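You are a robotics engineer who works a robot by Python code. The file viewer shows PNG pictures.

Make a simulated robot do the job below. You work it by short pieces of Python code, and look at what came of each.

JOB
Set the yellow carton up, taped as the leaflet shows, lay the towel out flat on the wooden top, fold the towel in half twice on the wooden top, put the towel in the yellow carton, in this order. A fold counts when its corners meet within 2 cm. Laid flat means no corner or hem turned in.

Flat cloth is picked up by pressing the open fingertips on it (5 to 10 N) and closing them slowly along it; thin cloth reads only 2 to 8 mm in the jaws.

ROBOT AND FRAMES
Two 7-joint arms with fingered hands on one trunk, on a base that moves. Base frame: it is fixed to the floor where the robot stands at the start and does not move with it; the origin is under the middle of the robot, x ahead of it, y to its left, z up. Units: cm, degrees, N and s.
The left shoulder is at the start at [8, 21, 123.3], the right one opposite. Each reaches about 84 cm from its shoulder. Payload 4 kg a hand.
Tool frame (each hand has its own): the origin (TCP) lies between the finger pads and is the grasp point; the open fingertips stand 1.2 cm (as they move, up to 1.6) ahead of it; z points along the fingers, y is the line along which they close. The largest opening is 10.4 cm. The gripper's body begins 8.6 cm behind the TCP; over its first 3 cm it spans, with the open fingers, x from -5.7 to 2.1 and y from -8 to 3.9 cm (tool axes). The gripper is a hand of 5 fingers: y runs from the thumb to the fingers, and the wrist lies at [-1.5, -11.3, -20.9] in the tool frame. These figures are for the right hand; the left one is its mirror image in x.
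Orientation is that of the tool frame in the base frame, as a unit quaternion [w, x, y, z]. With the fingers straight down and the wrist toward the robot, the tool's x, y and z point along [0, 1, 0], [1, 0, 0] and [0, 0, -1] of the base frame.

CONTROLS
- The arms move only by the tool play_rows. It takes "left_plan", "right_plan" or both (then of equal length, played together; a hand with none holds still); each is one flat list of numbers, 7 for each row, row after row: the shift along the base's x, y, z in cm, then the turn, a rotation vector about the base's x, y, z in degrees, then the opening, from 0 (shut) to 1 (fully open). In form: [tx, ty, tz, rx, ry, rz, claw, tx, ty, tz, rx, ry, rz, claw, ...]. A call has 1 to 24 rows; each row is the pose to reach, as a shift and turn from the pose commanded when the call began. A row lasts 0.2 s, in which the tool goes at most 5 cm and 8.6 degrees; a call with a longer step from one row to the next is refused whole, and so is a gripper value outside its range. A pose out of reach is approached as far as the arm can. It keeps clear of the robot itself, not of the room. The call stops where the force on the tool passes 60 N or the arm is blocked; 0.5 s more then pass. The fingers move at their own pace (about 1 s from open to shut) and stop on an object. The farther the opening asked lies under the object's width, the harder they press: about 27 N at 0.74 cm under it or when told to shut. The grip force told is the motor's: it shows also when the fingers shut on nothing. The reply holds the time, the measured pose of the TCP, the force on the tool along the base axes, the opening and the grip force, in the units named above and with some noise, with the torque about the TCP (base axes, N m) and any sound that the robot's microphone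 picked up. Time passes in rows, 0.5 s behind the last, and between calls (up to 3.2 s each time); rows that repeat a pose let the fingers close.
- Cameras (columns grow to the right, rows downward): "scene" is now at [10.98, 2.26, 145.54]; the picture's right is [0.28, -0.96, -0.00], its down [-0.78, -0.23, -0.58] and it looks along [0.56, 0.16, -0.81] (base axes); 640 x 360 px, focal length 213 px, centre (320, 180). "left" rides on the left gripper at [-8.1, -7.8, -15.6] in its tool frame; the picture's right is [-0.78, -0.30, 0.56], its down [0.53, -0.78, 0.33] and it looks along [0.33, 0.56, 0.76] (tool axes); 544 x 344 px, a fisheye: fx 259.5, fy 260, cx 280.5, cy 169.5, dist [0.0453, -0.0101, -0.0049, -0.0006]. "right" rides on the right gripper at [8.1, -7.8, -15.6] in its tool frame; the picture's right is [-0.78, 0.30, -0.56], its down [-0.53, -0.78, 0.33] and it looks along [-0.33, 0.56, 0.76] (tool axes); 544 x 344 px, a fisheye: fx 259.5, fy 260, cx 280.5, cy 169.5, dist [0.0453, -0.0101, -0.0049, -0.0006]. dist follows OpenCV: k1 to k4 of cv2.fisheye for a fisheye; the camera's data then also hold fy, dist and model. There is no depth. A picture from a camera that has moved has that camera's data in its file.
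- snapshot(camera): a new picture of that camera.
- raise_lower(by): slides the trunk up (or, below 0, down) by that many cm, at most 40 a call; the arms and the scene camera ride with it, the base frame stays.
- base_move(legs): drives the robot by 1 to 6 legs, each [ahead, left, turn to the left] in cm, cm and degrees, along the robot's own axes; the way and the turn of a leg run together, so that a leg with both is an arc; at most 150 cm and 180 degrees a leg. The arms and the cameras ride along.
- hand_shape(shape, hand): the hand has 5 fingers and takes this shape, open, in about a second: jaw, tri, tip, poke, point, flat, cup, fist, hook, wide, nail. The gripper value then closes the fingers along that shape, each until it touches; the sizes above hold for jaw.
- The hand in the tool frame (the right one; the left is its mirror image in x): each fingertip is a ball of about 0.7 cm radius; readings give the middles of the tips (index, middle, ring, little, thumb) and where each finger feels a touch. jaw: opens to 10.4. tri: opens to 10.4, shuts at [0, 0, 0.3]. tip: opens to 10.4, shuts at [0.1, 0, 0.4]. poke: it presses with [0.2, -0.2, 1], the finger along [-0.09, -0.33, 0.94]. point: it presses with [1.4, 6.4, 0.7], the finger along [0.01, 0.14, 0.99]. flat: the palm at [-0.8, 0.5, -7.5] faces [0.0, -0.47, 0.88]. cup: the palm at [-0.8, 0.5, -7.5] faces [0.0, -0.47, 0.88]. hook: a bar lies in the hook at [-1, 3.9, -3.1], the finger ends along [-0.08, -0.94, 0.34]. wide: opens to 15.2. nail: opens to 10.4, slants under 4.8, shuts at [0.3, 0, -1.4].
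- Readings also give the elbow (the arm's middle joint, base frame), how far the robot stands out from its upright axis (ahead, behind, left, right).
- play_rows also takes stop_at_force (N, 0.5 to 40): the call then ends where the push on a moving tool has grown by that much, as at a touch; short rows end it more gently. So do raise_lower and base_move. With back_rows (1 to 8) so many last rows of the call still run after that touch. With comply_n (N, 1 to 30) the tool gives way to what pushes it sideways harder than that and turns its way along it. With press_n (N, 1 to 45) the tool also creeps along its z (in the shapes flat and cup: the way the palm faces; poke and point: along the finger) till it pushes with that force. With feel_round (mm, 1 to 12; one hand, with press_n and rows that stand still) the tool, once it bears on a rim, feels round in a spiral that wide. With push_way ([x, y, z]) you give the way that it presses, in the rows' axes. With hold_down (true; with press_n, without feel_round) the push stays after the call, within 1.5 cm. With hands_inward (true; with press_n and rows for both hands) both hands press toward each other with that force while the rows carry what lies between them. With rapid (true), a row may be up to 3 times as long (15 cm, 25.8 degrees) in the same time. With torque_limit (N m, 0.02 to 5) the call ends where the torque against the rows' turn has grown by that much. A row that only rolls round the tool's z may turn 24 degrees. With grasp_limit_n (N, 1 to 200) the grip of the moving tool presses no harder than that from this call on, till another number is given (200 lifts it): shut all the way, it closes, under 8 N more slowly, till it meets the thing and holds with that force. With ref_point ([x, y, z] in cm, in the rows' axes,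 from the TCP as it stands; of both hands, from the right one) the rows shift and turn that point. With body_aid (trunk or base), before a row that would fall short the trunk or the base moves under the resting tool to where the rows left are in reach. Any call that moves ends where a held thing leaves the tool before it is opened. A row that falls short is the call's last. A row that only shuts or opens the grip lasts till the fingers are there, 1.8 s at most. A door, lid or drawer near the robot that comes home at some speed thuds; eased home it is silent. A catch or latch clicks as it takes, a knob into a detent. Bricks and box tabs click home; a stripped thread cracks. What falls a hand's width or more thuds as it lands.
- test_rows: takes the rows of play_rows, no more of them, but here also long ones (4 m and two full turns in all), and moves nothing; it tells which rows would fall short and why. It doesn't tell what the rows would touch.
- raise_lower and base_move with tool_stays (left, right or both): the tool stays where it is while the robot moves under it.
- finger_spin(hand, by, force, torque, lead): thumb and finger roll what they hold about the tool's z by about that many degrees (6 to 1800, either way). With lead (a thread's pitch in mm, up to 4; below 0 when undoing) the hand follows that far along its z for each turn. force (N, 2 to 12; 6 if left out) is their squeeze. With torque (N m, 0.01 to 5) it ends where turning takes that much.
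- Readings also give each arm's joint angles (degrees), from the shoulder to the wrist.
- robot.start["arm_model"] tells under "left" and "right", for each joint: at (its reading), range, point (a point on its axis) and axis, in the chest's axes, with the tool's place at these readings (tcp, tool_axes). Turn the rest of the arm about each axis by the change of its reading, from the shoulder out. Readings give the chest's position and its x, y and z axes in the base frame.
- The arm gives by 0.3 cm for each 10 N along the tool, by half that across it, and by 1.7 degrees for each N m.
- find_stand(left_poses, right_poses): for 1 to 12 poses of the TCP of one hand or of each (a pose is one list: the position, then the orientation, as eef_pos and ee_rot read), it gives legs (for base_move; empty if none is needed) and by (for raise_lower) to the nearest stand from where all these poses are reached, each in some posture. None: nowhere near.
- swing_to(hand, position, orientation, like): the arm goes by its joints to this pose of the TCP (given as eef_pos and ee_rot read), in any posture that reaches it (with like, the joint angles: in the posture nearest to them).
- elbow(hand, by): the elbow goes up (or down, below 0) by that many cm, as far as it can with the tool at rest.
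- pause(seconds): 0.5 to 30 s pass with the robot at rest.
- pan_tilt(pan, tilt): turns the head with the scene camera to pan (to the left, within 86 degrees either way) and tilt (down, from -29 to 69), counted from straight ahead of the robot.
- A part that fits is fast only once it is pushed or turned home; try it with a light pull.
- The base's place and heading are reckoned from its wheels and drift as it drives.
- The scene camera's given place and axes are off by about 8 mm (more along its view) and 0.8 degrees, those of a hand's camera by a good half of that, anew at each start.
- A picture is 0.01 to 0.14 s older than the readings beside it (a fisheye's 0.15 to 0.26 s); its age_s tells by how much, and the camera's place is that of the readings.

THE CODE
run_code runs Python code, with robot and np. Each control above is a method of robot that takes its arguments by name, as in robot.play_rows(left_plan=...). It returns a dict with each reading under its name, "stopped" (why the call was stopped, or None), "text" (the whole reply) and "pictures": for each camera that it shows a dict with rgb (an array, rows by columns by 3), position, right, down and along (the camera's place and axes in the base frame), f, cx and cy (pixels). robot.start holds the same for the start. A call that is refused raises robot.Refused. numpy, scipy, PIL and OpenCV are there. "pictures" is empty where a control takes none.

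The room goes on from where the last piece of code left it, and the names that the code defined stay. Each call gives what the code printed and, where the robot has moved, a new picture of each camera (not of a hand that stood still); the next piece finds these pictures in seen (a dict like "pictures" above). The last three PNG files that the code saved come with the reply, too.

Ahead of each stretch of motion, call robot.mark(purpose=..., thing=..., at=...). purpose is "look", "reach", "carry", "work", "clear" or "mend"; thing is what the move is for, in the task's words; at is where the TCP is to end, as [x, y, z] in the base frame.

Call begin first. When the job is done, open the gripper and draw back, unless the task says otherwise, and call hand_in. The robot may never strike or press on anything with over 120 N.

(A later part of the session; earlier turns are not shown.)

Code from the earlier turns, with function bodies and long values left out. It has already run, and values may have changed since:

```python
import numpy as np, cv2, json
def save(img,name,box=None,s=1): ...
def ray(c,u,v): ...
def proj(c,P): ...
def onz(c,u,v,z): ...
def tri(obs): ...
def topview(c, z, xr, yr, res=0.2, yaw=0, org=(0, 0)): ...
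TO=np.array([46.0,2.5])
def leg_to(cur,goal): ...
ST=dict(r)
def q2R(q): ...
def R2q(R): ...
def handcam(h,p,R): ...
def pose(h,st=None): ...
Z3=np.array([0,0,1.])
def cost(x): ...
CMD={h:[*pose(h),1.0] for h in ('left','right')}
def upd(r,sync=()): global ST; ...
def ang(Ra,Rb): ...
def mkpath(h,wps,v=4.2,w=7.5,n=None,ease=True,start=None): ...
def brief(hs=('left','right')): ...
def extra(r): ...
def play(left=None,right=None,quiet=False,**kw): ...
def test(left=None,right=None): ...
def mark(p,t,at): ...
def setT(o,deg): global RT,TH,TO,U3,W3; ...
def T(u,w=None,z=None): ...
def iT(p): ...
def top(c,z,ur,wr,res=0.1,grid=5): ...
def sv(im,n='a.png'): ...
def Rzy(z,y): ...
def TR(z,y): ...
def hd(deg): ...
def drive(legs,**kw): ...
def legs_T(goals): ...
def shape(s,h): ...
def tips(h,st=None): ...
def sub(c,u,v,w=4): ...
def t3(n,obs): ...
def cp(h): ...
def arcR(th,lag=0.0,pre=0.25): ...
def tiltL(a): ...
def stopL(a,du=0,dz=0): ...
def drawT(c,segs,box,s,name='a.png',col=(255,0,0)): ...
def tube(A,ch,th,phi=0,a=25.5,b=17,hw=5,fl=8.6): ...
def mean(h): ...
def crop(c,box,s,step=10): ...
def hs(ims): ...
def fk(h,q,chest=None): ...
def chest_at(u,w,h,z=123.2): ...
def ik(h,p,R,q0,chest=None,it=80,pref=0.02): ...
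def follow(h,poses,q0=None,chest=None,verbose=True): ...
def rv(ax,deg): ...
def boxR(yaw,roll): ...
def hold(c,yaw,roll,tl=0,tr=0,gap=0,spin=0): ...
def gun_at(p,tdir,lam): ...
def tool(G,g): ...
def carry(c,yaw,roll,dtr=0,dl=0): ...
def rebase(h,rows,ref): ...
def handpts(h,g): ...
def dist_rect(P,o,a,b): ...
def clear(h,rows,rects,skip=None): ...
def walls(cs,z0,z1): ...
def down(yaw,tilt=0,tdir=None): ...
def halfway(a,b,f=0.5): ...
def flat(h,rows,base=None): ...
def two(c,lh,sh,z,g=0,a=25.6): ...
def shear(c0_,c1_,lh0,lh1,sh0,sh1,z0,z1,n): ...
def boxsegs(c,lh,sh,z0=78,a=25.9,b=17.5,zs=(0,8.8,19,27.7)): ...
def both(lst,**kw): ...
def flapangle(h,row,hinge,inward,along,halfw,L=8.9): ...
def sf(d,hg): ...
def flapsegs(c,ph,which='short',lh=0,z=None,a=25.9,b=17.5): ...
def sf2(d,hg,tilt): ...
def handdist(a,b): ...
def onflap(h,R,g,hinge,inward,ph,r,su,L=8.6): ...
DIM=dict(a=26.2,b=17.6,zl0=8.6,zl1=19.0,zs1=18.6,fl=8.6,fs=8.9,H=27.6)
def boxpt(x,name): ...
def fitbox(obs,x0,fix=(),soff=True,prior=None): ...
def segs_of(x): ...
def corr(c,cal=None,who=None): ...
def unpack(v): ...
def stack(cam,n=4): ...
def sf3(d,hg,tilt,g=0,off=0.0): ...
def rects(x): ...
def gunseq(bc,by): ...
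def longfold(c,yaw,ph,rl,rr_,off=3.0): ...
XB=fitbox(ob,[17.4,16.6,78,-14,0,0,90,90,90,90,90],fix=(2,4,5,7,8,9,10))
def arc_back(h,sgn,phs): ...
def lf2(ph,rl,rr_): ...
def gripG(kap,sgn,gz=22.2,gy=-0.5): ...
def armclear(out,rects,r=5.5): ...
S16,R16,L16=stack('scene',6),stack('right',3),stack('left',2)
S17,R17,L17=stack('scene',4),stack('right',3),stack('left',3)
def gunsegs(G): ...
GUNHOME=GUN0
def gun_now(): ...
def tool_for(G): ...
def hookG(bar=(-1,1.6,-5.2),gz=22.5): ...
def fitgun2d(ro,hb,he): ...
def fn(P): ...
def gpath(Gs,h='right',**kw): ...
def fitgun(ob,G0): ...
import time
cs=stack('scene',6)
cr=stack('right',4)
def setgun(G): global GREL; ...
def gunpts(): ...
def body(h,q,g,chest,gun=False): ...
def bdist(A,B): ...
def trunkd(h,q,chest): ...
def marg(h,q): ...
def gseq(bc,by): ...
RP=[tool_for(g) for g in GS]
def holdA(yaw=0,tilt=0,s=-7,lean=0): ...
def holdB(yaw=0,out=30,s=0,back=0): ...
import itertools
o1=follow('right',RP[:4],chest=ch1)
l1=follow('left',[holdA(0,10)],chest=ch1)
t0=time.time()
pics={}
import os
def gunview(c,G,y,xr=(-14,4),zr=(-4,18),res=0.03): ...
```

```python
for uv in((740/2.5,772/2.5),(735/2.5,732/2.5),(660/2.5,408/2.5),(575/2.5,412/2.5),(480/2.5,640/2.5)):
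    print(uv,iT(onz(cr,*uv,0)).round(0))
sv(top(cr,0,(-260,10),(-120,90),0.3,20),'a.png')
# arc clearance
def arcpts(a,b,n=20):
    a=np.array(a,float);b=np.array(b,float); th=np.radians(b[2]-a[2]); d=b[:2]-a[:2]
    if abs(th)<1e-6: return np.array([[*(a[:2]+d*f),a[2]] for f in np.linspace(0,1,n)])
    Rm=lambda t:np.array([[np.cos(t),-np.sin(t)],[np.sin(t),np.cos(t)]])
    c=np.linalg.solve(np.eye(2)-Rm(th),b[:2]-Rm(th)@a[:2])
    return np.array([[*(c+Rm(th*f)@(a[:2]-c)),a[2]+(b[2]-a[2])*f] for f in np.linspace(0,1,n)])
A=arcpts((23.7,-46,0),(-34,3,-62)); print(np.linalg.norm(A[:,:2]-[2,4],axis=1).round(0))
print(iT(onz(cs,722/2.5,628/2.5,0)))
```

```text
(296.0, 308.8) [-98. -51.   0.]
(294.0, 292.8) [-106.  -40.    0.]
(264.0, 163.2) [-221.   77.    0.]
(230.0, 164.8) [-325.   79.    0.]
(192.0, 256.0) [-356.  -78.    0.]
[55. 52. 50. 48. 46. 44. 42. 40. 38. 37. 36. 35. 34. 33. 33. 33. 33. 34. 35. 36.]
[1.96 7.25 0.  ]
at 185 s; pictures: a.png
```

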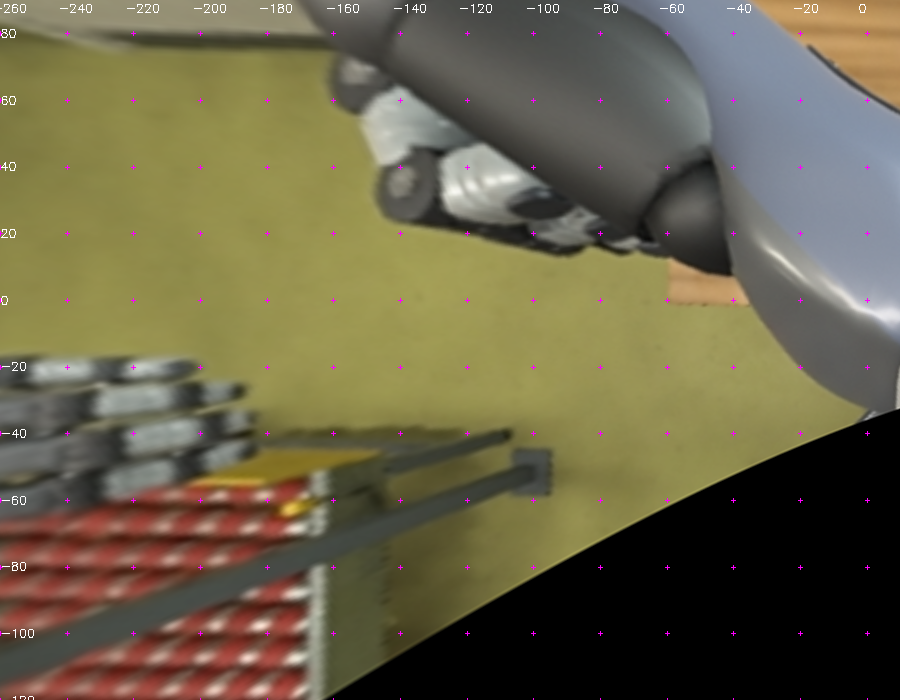

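```python
mark('carry','tape gun to the carton',T(13,15,135))
r=drive(legs_T([(-34,3,-62)])); brief()
cs=stack('scene',6); cl=stack('left',4); cr=stack('right',4)
print(XB,DIM)
G=gun_now(); print(G[0],G[1].as_matrix().T.round(2))
drawT(cs,gunsegs(G)+segs_of(XB),(200,40,480,300),5,'a.png')
drawT(cl,gunsegs(G)+segs_of(XB),(0,0,544,344),3,'b.png')
```

```text
  > right_touch: [[0.68, -0.39, -6.08], [-1.1, -0.14, -5.93], [-2.67, -0.15, -5.44], [-4.52, 1.12, -4.32], -]
  > cut short: leg 1
None [15.17, 10.96, 17.7] [-34.58   4.28   0.  ]
left p [ 48.5   44.31 118.95] err [0. 0. 0.] rerr 0.0 F [0.1, 0.1, -0.7] w 6.38 gf 0.1 q [59.0, 83.5, -51.2, 87.2, 123.0, -101.7, -47.8]
right p [ 66.89  16.49 135.26] err [0. 0. 0.] rerr 0.0 F [-0.2, -0.3, -4.5] w 0.77 gf 27.2 q [52.9, 86.8, -53.9, 82.1, 131.8, -64.0, 56.6]
[ 17.29  16.21  78.   -13.87   0.     0.    91.82  90.    90.    90.    90.  ] {'a': np.float64(25.912483215586942), 'b': np.float64(17.926577528952496), 'zl0': np.float64(8.5583424001451), 'zl1': np.float64(19.349102764324197), 'zs1': np.float64(18.588714346628386), 'fl': np.float64(8.96364356360145), 'fs': np.float64(8.925091491614682), 'H': 27.6}
[ 12.79  15.29 107.94] [[-0.98  0.15  0.14]
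 [-0.16 -0.99 -0.05]
 [ 0.13 -0.07  0.99]]
at 190 s; pictures: scene, right, left, a.png, b.png
```

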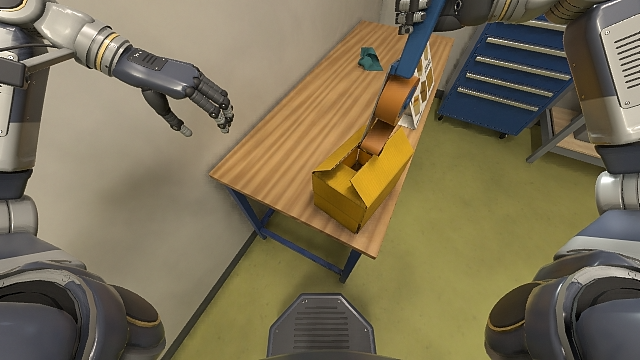

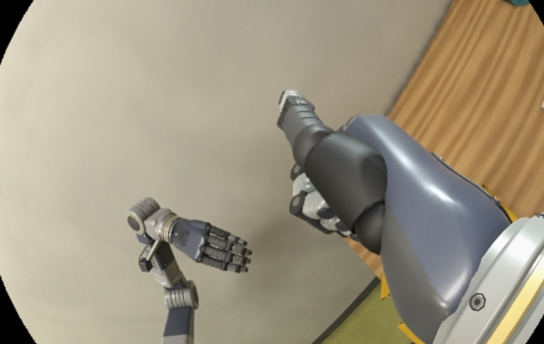

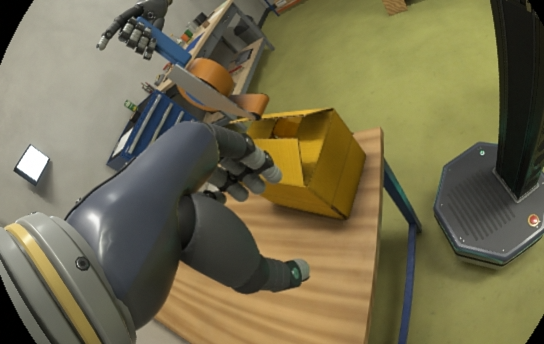

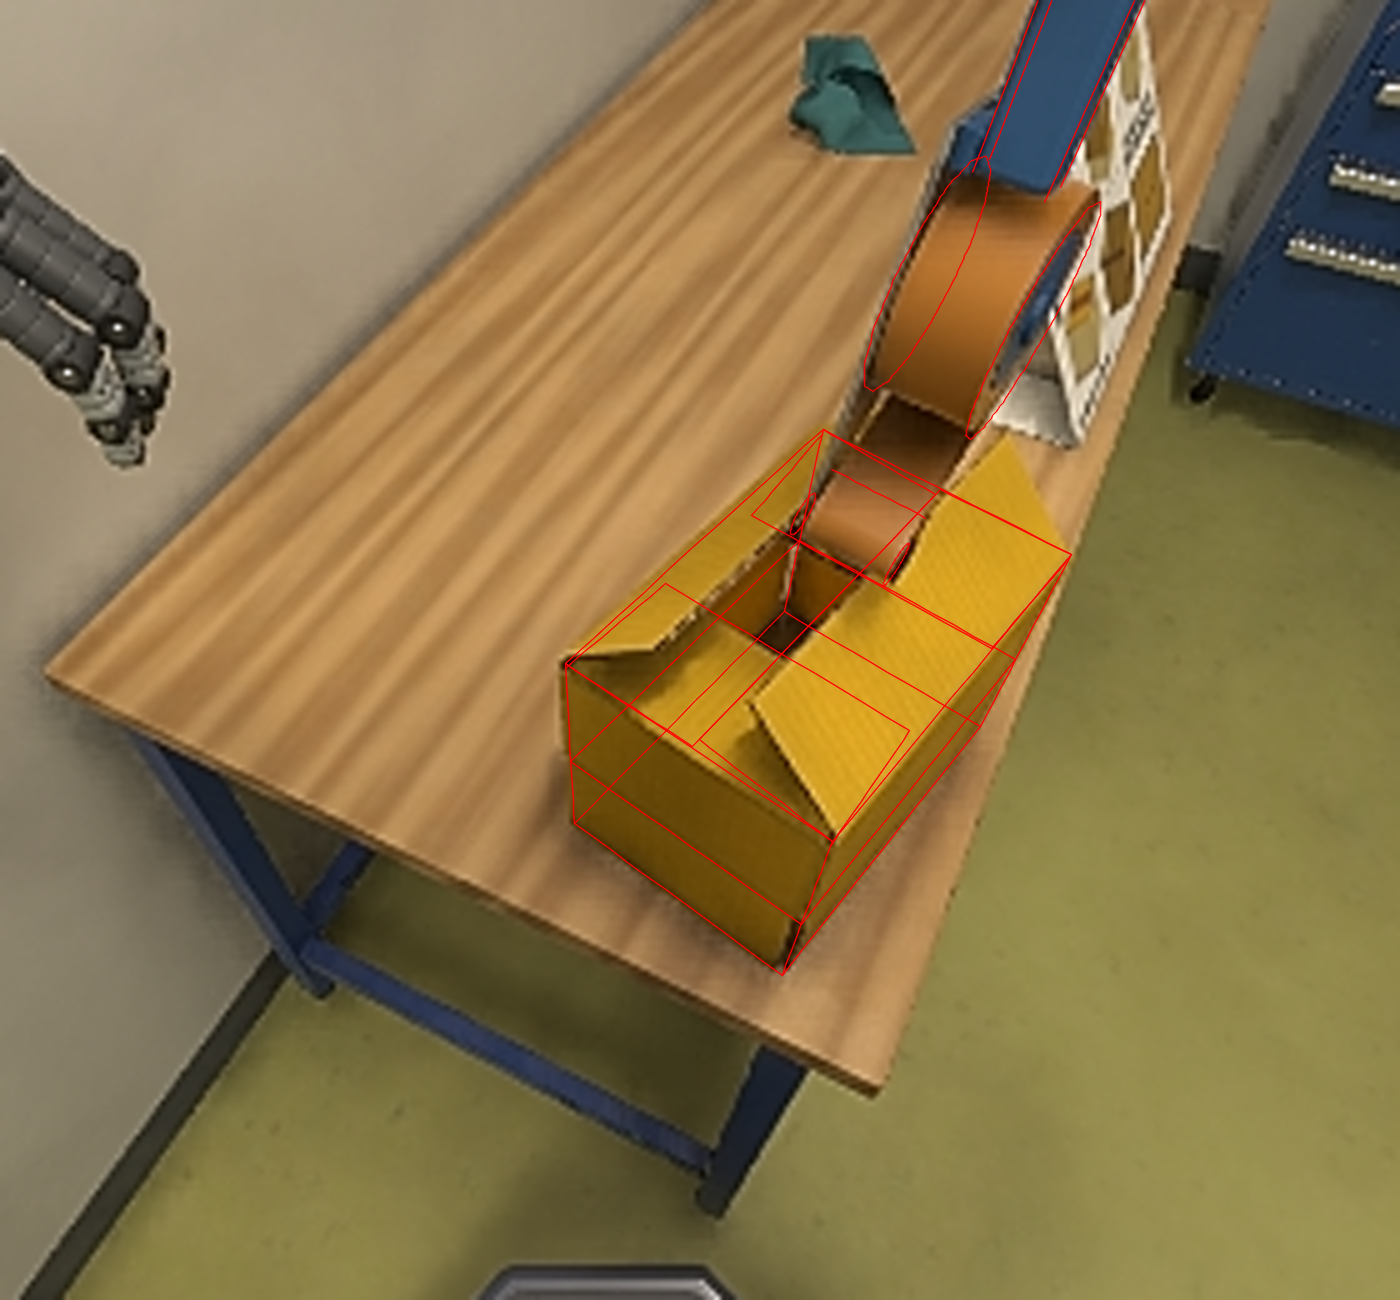

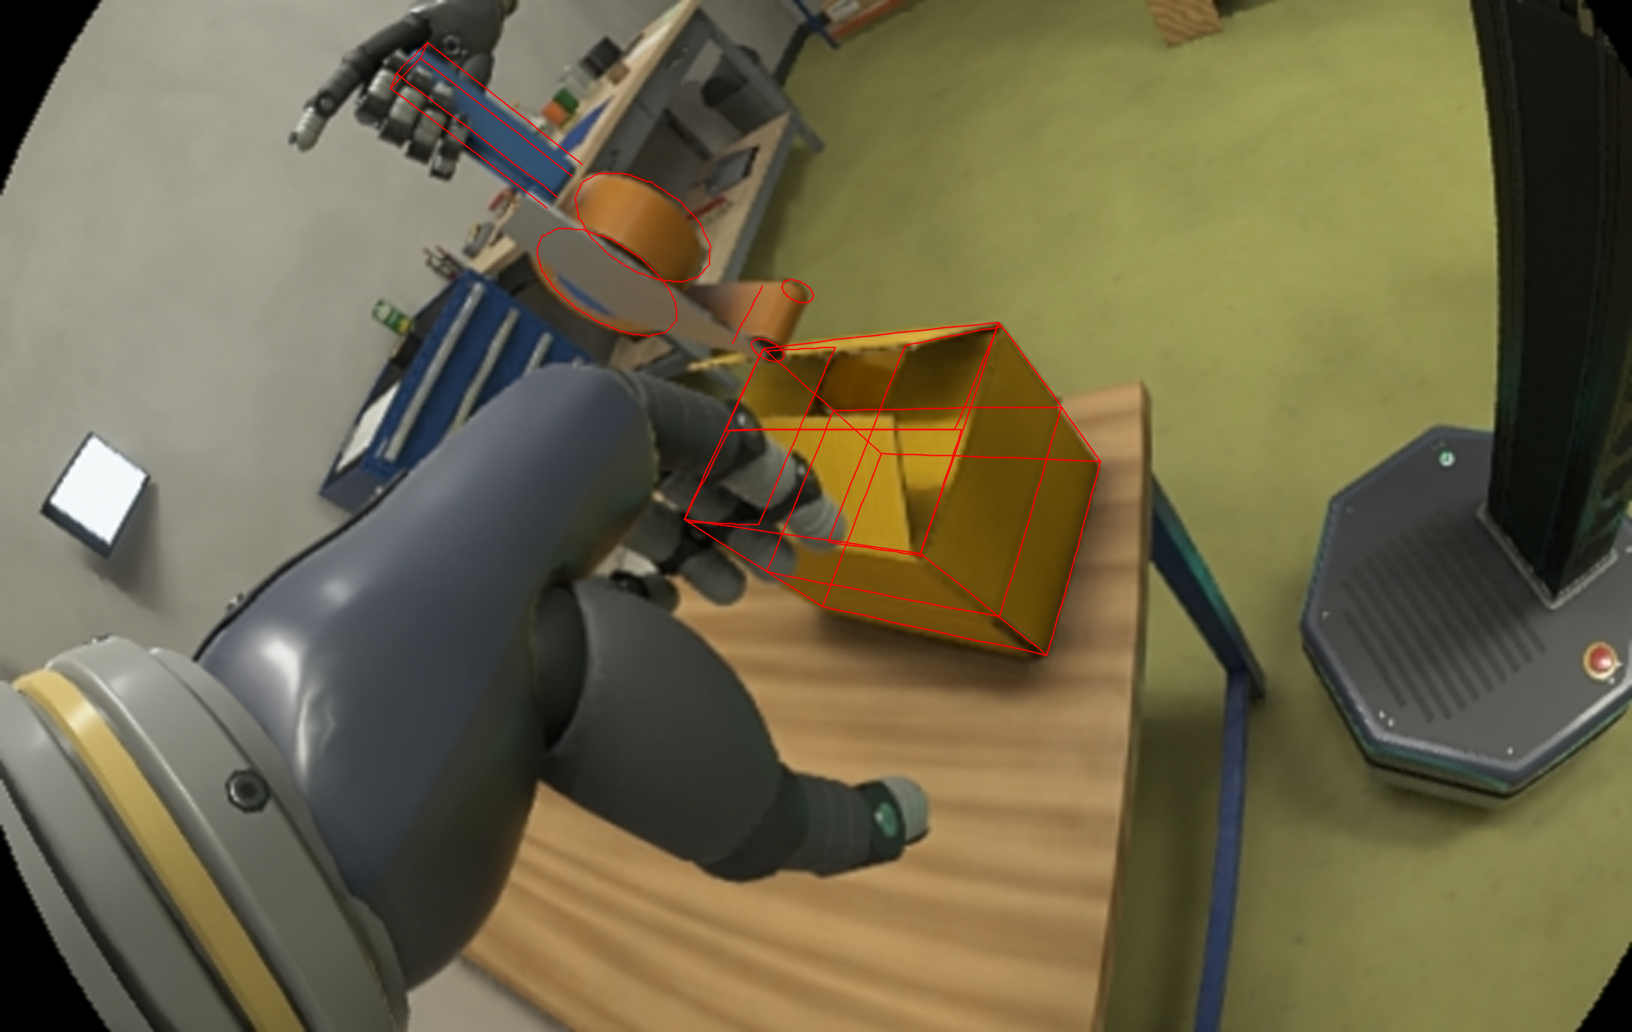

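```python
px=lambda X,Y,x0,y0,s:np.array([x0+X/s-.5,y0+Y/s-.5])
ob=[(cs,('hinge',-1,1),px(564,661,200,40,5)),(cs,('hinge',-1,-1),px(834,839,200,40,5)),(cs,('hinge',1,-1),px(1070,553,200,40,5)),(cs,('foot',-1,-1),px(783,972,200,40,5)),(cs,('ltip',-1,-1),px(752,703,200,40,5)),(cs,('ltip',-1,1),px(655,650,200,40,5)),(cs,('ltip',1,-1),px(1010,432,200,40,5)),
(cl,('hinge',-1,-1),px(999,323,0,0,3)),(cl,('hinge',-1,1),px(918,552,0,0,3)),(cl,('foot',-1,1),px(1044,657,0,0,3)),(cl,('foot',-1,-1),px(1100,462,0,0,3)),(cl,('ltip',-1,-1),px(905,346,0,0,3)),(cl,('ltip',-1,1),px(893,417,0,0,3)),(cl,('ltip',1,-1),px(692,367,0,0,3))]
x0=XB.copy(); x0[7:9]=45
X2=fitbox(ob,x0,fix=(2,4,5,9,10))
bc=np.array([X2[0],X2[1],0]); by=X2[3]; e1=hd(by); e3=hd(by+90); c0=bc.copy()
def C(s,t,z): return c0+s*e1+t*e3+Z3*z
def iC(p): d=np.array(p)-c0; return np.array([d@e1,d@e3,d[2]])
def GA(s,z,lam,t=0): return gun_at(C(s,t,z),-e1,lam)
print(iC(gun_now()[0]))
Rr=gpath([GA(15.5,107.5,0),GA(17.3,104,0),GA(17.3,92.4,0)],v=4.0)
pA,RA=holdA(0,10,-8.3)
Ll=mkpath('left',[(pA+[0,0,11]+RT.apply(-2*e1+3*e3),RA,0.6),(pA+[0,0,6.5],RA,0.6)],n=len(Rr))
o=follow('right',[x[:2] for x in Rr[2::3]]+[Rr[-1][:2]]); ol=follow('left',[x[:2] for x in Ll[2::3]]+[Ll[-1][:2]])
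print([round(bdist(body('right',a[0],0,None,True),body('left',b[0],.6,None)),1) for a,b in zip(o,ol)])
test(Ll,Rr); print(len(Rr))
```

```text
fit [ 17.4  16.2  78.  -14.3   0.    0.   92.5  45.7  44.3  90.   90. ] soff [-0.26 -0.29] rms 0.8
[ -4.21  -2.06 107.94]
r tcp [ 24.  18. 135.] err 0.0 0.0 way 0.0 [ 43.  89. -49.  59. 124. -75.  46.] elb [ 11. -20. 122.] wr [ 30.  -5. 139.]
r tcp [ 33.  17. 132.] err 0.0 0.0 way 0.0 [ 33.  93. -45.  30. 118. -83.  28.] elb [ 12. -15. 124.] wr [ 37.  -5. 137.]
r tcp [ 34.  17. 121.] err 0.0 0.0 way 0.0 [ 35.  80. -43.  37. 113. -79.  21.] elb [ 11. -16. 117.] wr [ 38.  -6. 127.]
r tcp [ 34.  17. 120.] err 0.0 0.0 way 0.0 [ 35.  78. -42.  37. 112. -79.  20.] elb [ 11. -16. 116.] wr [ 38.  -6. 125.]
l tcp [ -2.  36. 116.] err 0.0 0.0 way 0.0 [ 45.  84. -58.  87. 119. -96. -55.] elb [-30.  55. 119.] wr [ -5.  49. 135.]
l tcp [  4.  27. 112.] err 0.0 0.0 way 0.0 [ 26.  84. -64.  80. 114. -91. -66.] elb [-21.  52. 120.] wr [  3.  40. 132.]
l tcp [  9.  19. 107.] err 0.0 0.0 way 0.0 [ 10.  82. -70.  69. 108. -87. -76.] elb [-15.  46. 119.] wr [ 10.  31. 127.]
l tcp [  9.  18. 105.] err 0.0 0.0 way 0.0 [  9.  81. -71.  69. 107. -85. -76.] elb [-14.  45. 118.] wr [ 10.  30. 126.]
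[np.float64(27.3), np.float64(27.3), np.float64(20.8), np.float64(20.3)]
every row is in reach
left fingertips at the last pose, as now bent (base frame): [[58.8, 13.8, 104.7], [60.3, 13.2, 105.0], [61.7, 12.5, 105.6], [62.8, 12.0, 107.0], [62.5, 20.7, 104.9]]
right fingertips at the last pose, as now bent (base frame): [[87.1, 6.7, 121.6], [87.0, 6.6, 119.8], [86.8, 6.4, 118.1], [87.2, 7.4, 116.0], [91.8, 11.6, 123.2]]
10
at 190 s; pictures: scene
```

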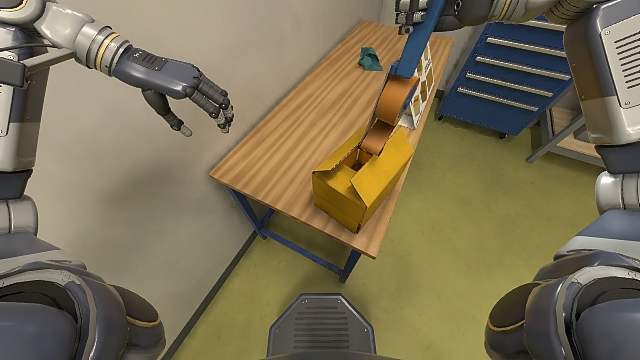

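```python
mark('work','long flaps of the yellow carton',pA+[0,0,1.3])
Ll2=Ll+[(pA+[0,0,dz],RA,0.6) for dz in(5.2,3.9,2.7,1.8,1.3,1.3,1.3)]
r=play(Ll2,Rr); print(mean('left'),mean('right'))
cs=stack('scene',6); cl=stack('left',4)
X2[7:9]=85; G=gun_now(); print(iC(G[0]))
drawT(cs,gunsegs(G)+segs_of(X2),(280,40,440,250),6,'a.png')
drawT(cl,gunsegs(G)+segs_of(X2),(0,0,544,344),3,'b.png')
```

```text
> left_mean force: [0.37, -0.17, 7.67]
  > left_touch: [[-0.99, 4.1, 1.19], -, -, -, [-0.28, -4.28, 1.12]]
  > right_mean force: [0.23, 0.17, -4.04]
  > right_touch: [[0.66, -0.45, -6.2], [-1.1, -0.16, -5.77], [-2.72, -0.09, -5.53], [-4.46, 1.08, -4.29], -]
  > left joints allow a turn about the tool's z of: [110.0, -220.0]
  > right joints allow a turn about the tool's z of: [50.0, -40.0]
left p [ 60.8   16.87 100.25] err [-0.04 -0.35  0.25] rerr 0.2 F [1.0, 0.2, 7.7] w 6.16 gf 0.0 q [9.3, 74.0, -71.5, 70.2, 101.8, -82.6, -78.2]
right p [ 84.76  11.65 119.44] err [ 0.08 -0.44 -0.08] rerr 0.4 F [0.4, 0.1, -4.6] w 0.7 gf 26.8 q [38.3, 80.8, -56.6, 38.2, 126.0, -75.4, 18.5]
[0.37, -0.17, 7.67] [0.23, 0.17, -4.04]
[17.37 -0.39 92.32]
at 194 s; pictures: scene, right, left, a.png, b.png
```

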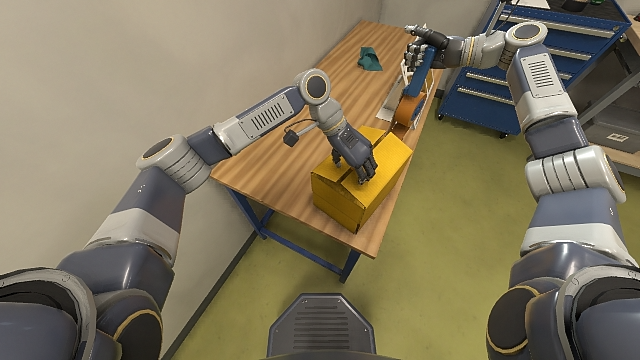

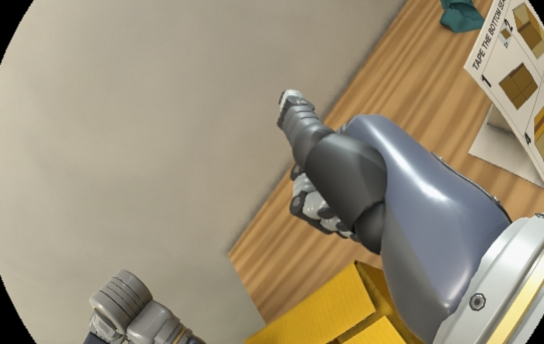

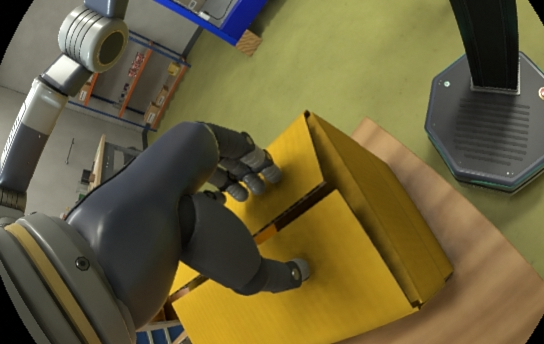

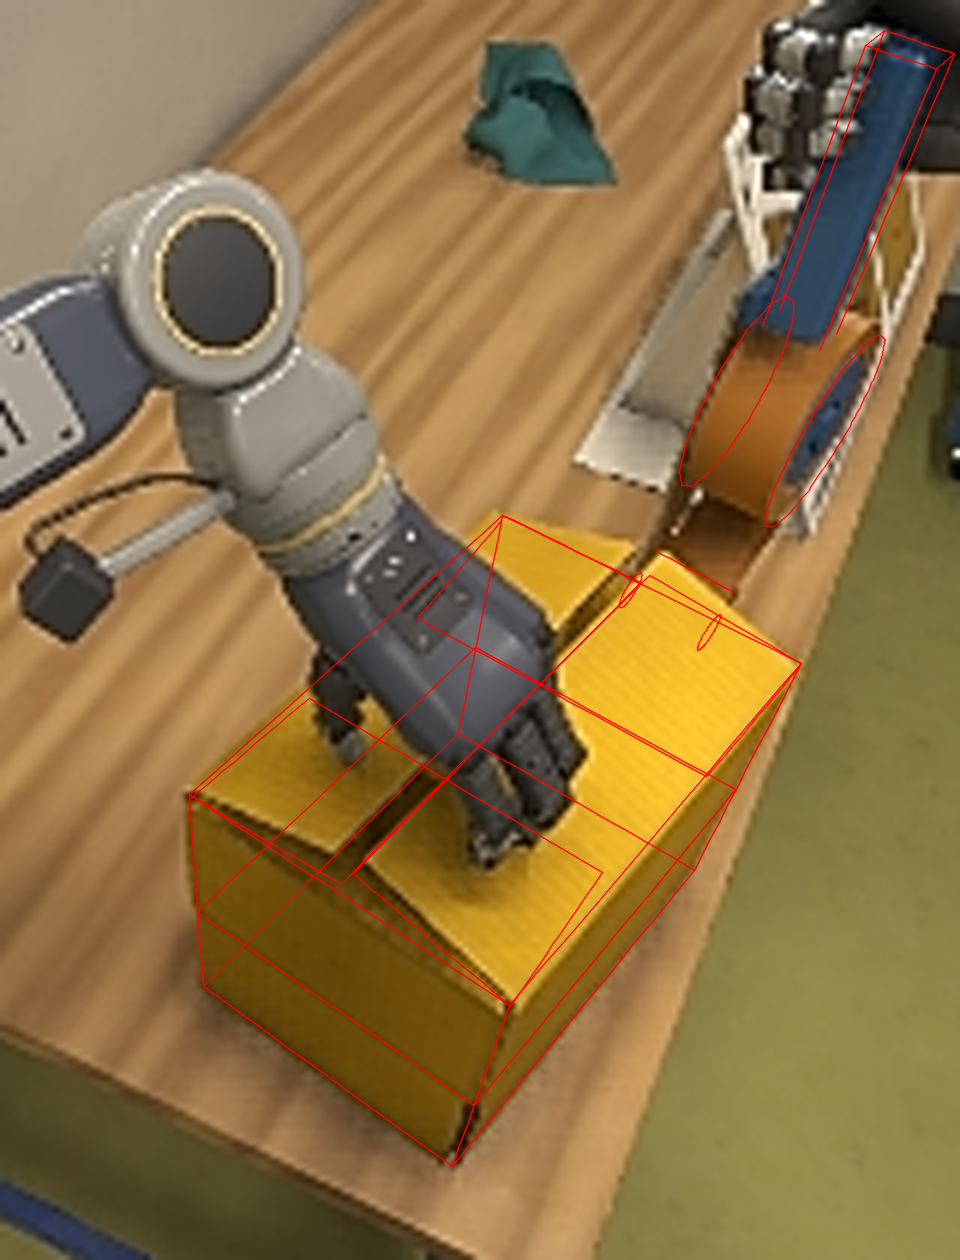

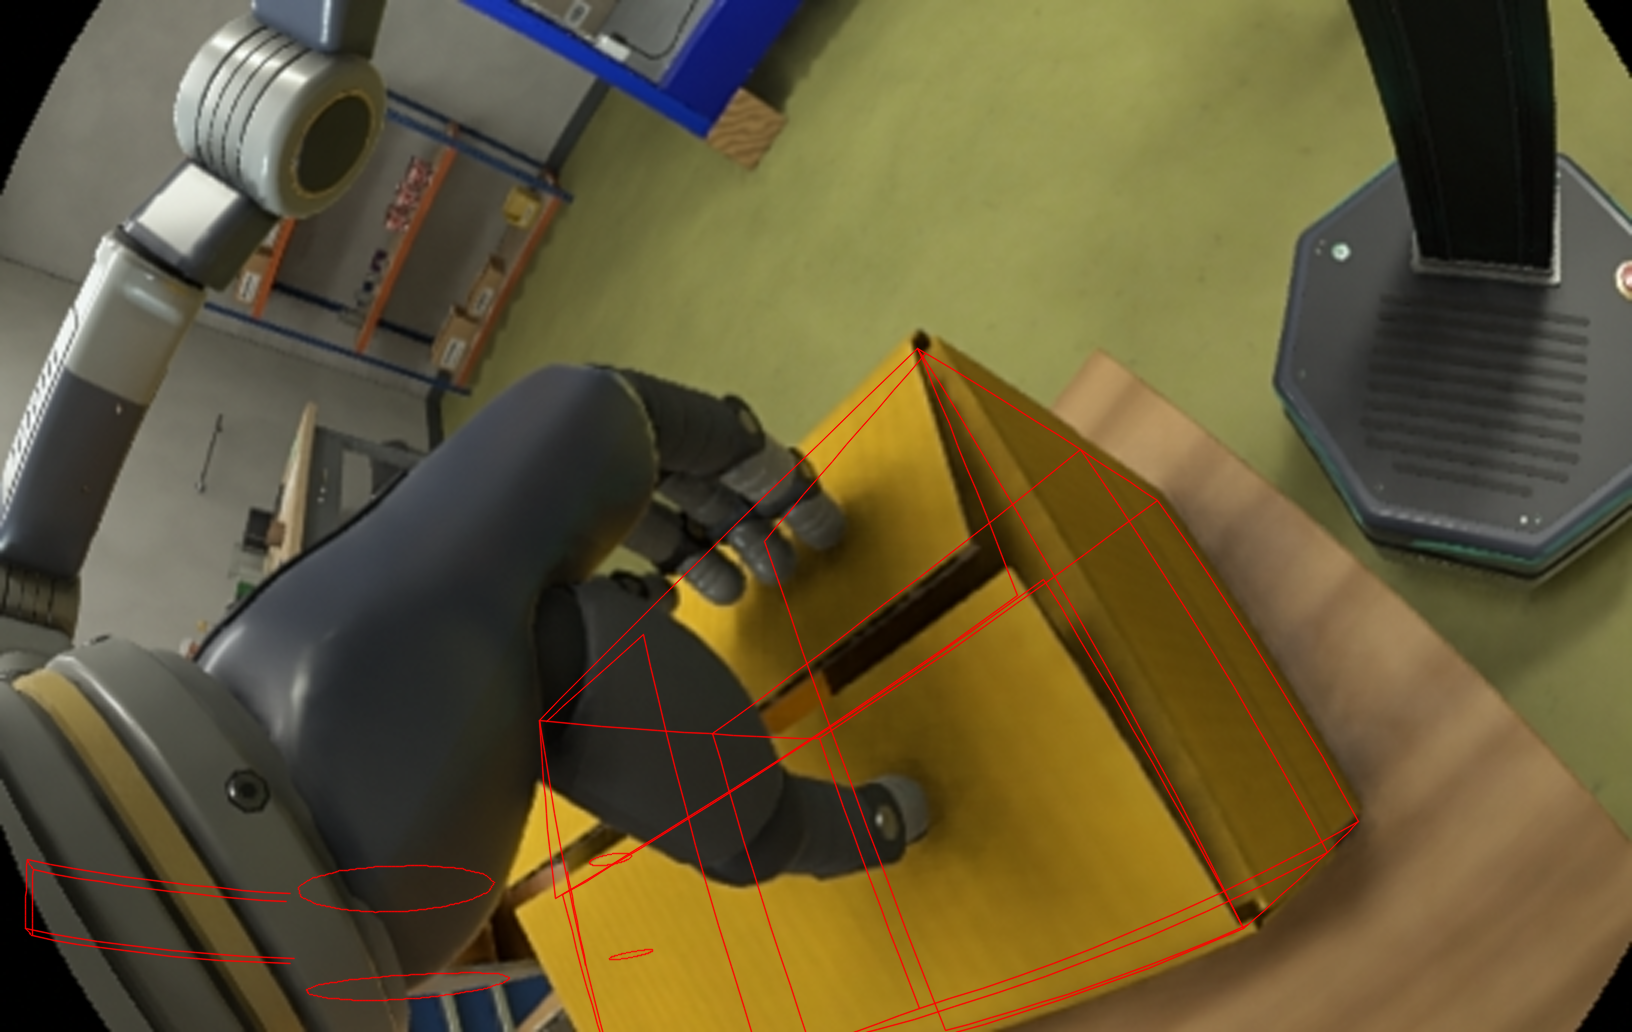

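```python
print(ST['robot x, y, heading'],ST['chest position'])
p0=CMD['left'][0].copy()
mark('work','long flaps of the yellow carton',pA)
r=play([(p0-[0,0,dz],RA,0.6) for dz in(0.5,0.9,1.1,1.1,1.1,1.1,1.1)],None,press_n=15,hold_down=True,push_way=[0,0,-1]); print(r['text'][-900:])
cs=stack('scene',6); cl=stack('left',4); cr=stack('right',4)
X2[7:9]=90; G=gun_now(); print(iC(G[0]),iC(iT(pose('left')[0])))
drawT(cs,gunsegs(G)+segs_of(X2),(280,40,440,250),6,'a.png')
drawT(cl,segs_of(X2),(0,0,544,344),3,'b.png')
drawT(cr,segs_of(X2),(220,220,460,344),6,'c.png')
```

```text
[15.18, 10.91, 17.7] [15.75, 10.71, 123.71]
  > left_mean force: [-0.58, 0.38, 11.22]
  > left_still pressing with: 15
  > left_touch: [[-0.88, 4.12, 1.13], -, -, -, [-0.39, -4.29, 1.2]]
  > right_mean force: [-0.01, -0.14, -4.13]
  > right_touch: [[0.69, -0.49, -6.22], [-1.1, -0.19, -5.77], [-2.67, -0.09, -5.52], [-4.53, 1.05, -4.31], -]
  > left joints allow a turn about the tool's z of: [110.0, -160.0]
left p [60.73 16.78 98.96] err [0. 0. 0.] rerr 0.0 F [-1.3, -0.6, 10.2] w 6.19 gf 0.1 q [9.4, 72.5, -72.0, 69.9, 100.7, -81.9, -79.2]
ee_rot: [-0.565, 0.456, 0.637, 0.258]
right_contact_force: [-0.4, 0.2, -4.4]
right_mean force: [-0.01, -0.14, -4.13]
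right_wrist_torque: [0.3, 0.18, -0.02]
right_gripper_width: 0.7
right_grip_force: 27.3
right_shape: hook
right_fingertips: [[0.63, -0.71, -5.8], [-1.06, -0.59, -5.38], [-2.7, -0.4, -5.1], [-4.41, 0.68, -4.05], [3.9, 5.29, -4.27]]
right_touch: [[0.69, -0.49, -6.22], [-1.1, -0.19, -5.77], [-2.67, -0.09, -5.52], [-4.53, 1.05, -4.31], -]
right_joint angles: [38.2, 80.9, -56.6, 38.1, 126.0, -75.4, 18.4]
right_elbow: [56.29, -18.79, 117.62]
left joints allow a turn about the tool's z of: [110.0, -160.0]
trunk travel left (down, up): [-61.1, 22.9]
robot x, y, heading: [15.17, 10.91, 17.7]
stands out: [74.3, 27.0, 34.7, 48.0]
chest position: [15.65, 10.72, 123.63]
chest axes: [[0.9529, 0.3031, -0.0029], [-0.3031, 0.9529, 0.001], [0.0031, -0.0001, 1.0]]
head pan, tilt: [-0.1, 55.9]
[17.34 -0.4  92.34] [-8.22 -0.44 98.96]
at 196 s; pictures: scene, left, a.png, b.png, c.png
```

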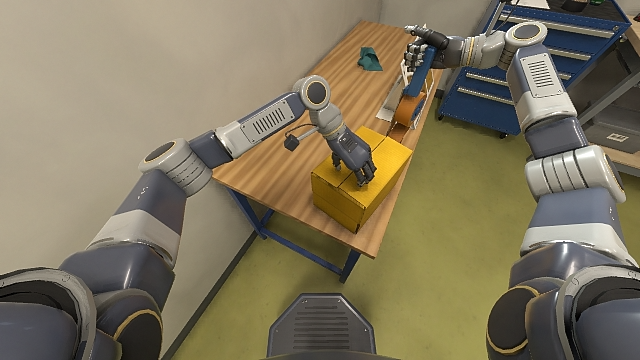

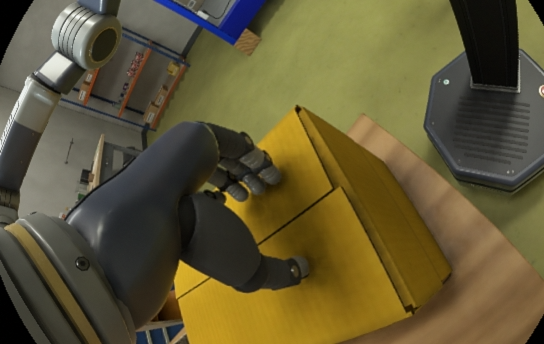

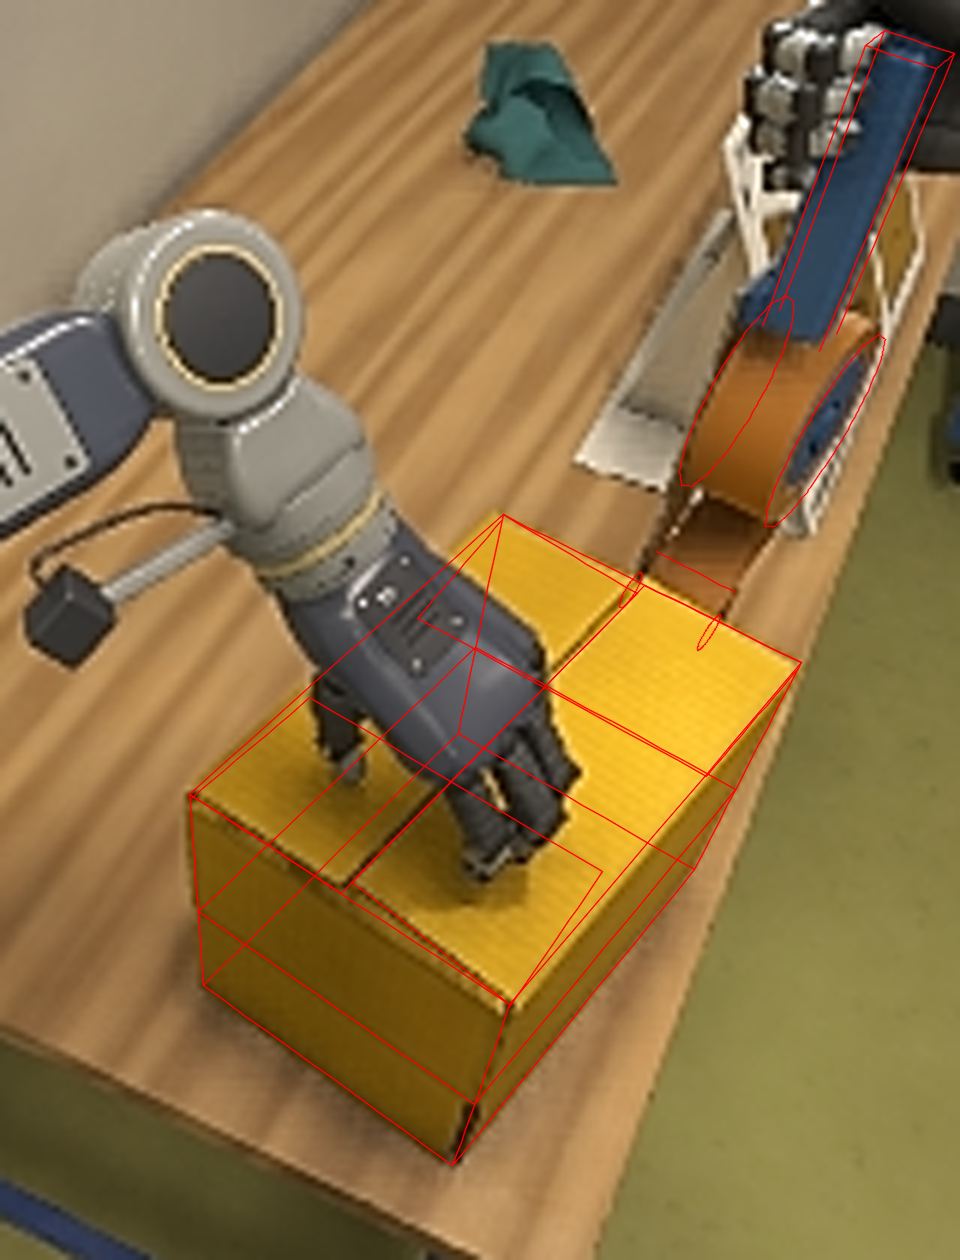

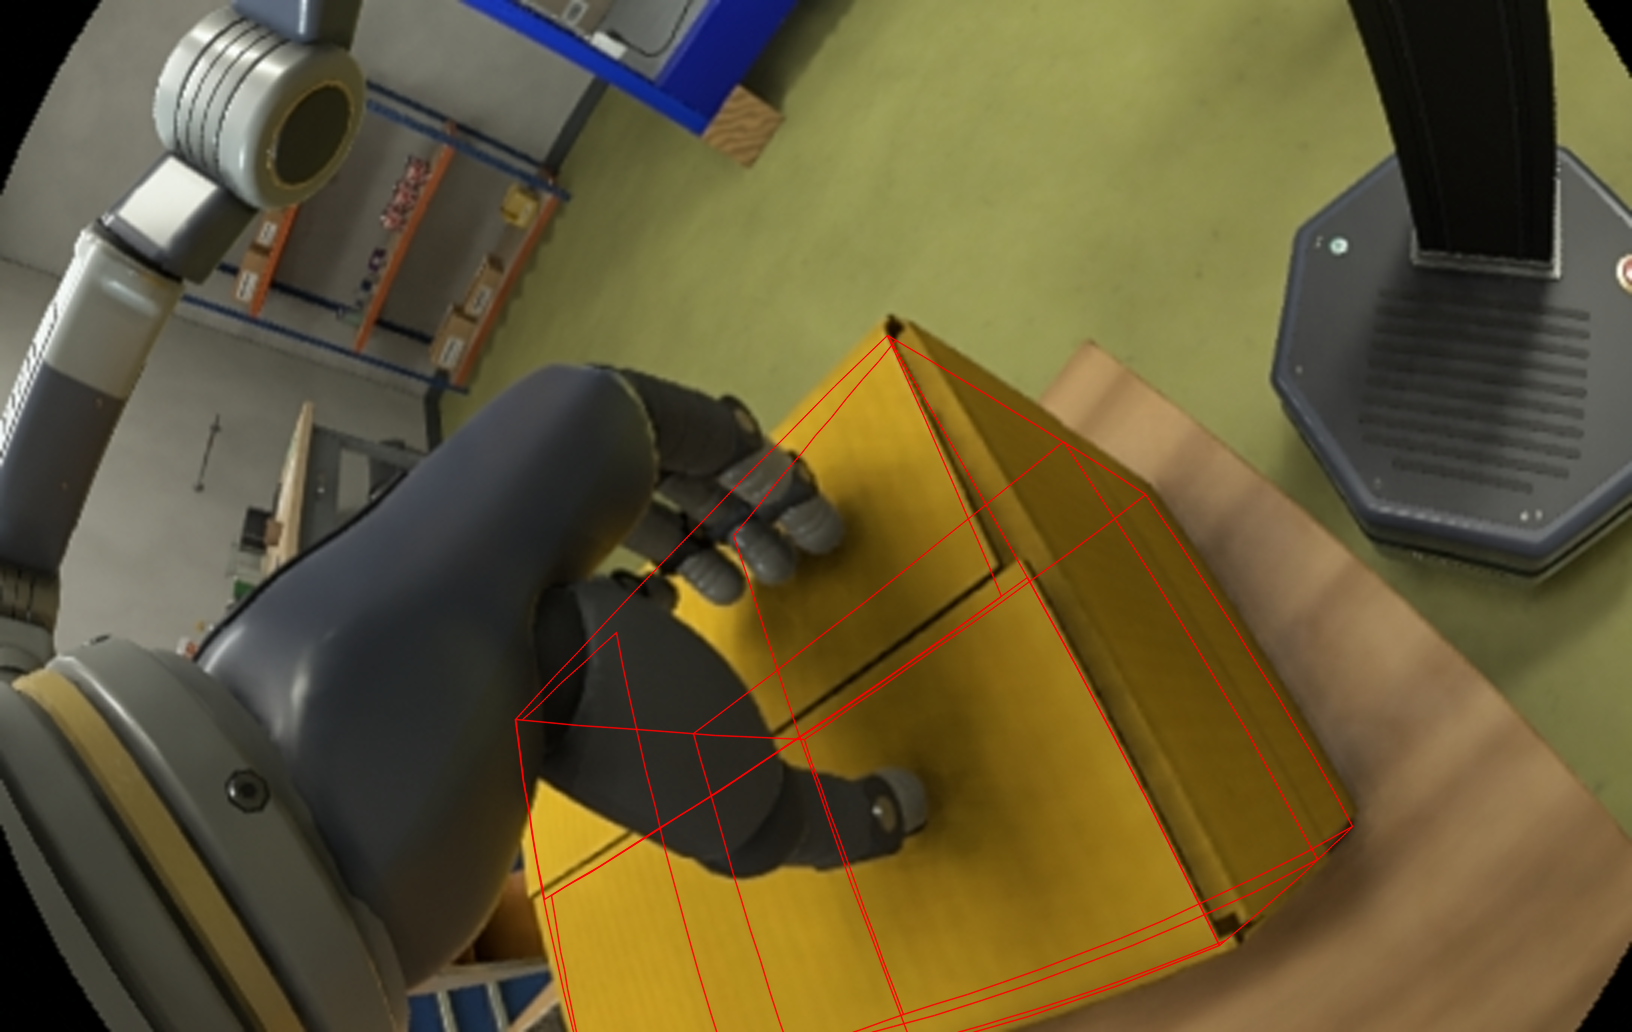

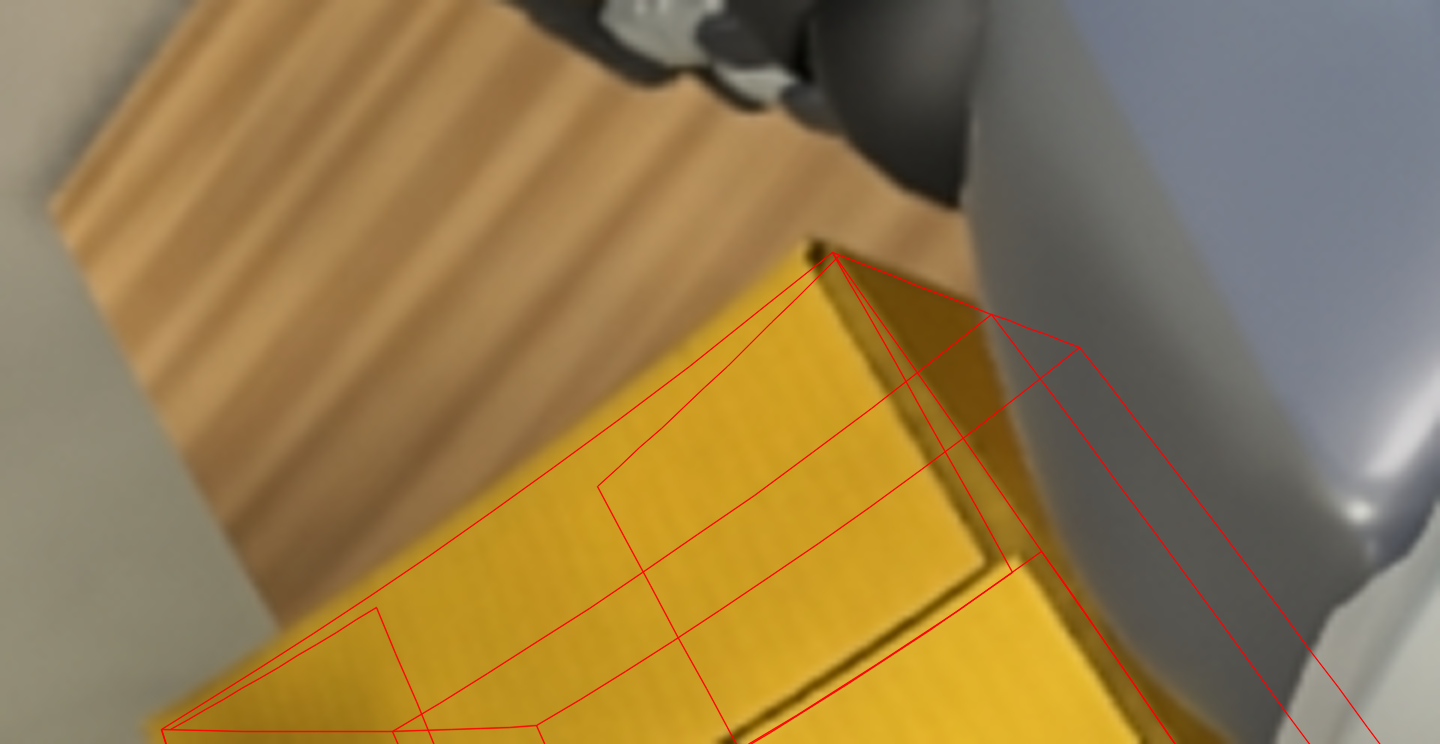

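```python
for nm,c,uv in(('L near',cl,px(1003,566,0,0,3)),('L mid',cl,px(778,733,0,0,3)),('L far',cl,px(530,897,0,0,3)),('R far',cr,px(988,564,220,220,6)),('R mid',cr,px(720,740,220,220,6)),('S near',cs,px(343,889,280,40,6)),('S far',cs,px(637,582,280,40,6))):
    print(nm,[iC(iT(onz(c,*uv,z))).round(2) for z in(97.6,97.9)])
P=t3('far',[(cl,*px(530,897,0,0,3)),(cr,*px(988,564,220,220,6)),(cs,*px(637,582,280,40,6))]) ; print(iC(P))
P=t3('near',[(cl,*px(1003,566,0,0,3)),(cs,*px(343,889,280,40,6))]) ; print(iC(P))
r=robot.pause(seconds=0.5) if False else None
sv(hs([crop(cs,(370,85,440,160),12),drawT(cs,gunsegs(G),(370,85,440,160),12,None)]),'a.png')
sv(hs([crop(cl,(135,270,215,344),10),drawT(cl,gunsegs(G),(135,270,215,344),10,None)]),'b.png')
```

```text
L near [array([-12.65,  -0.47,  97.6 ]), array([-12.78,  -0.31,  97.9 ])]
L mid [array([-4.19, -0.35, 97.6 ]), array([-4.49, -0.2 , 97.9 ])]
L far [array([13.81, -0.32, 97.6 ]), array([13.15, -0.17, 97.9 ])]
R far [array([11.87,  0.42, 97.6 ]), array([11.96,  0.35, 97.9 ])]
R mid [array([ 4.2 ,  0.39, 97.6 ]), array([ 4.36,  0.33, 97.9 ])]
S near [array([-12.85,  -0.05,  97.6 ]), array([-13.01,  -0.15,  97.9 ])]
S far [array([12.62,  0.33, 97.6 ]), array([12.3 ,  0.22, 97.9 ])]
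far [29.08 13.41 98.31] [0.11, 0.12, 0.13]
[12.04  0.15 98.31]
near [ 4.77 19.25 98.05] [0.11, 0.11]
[-12.96  -0.2   98.05]
at 196 s; pictures: a.png, b.png
```

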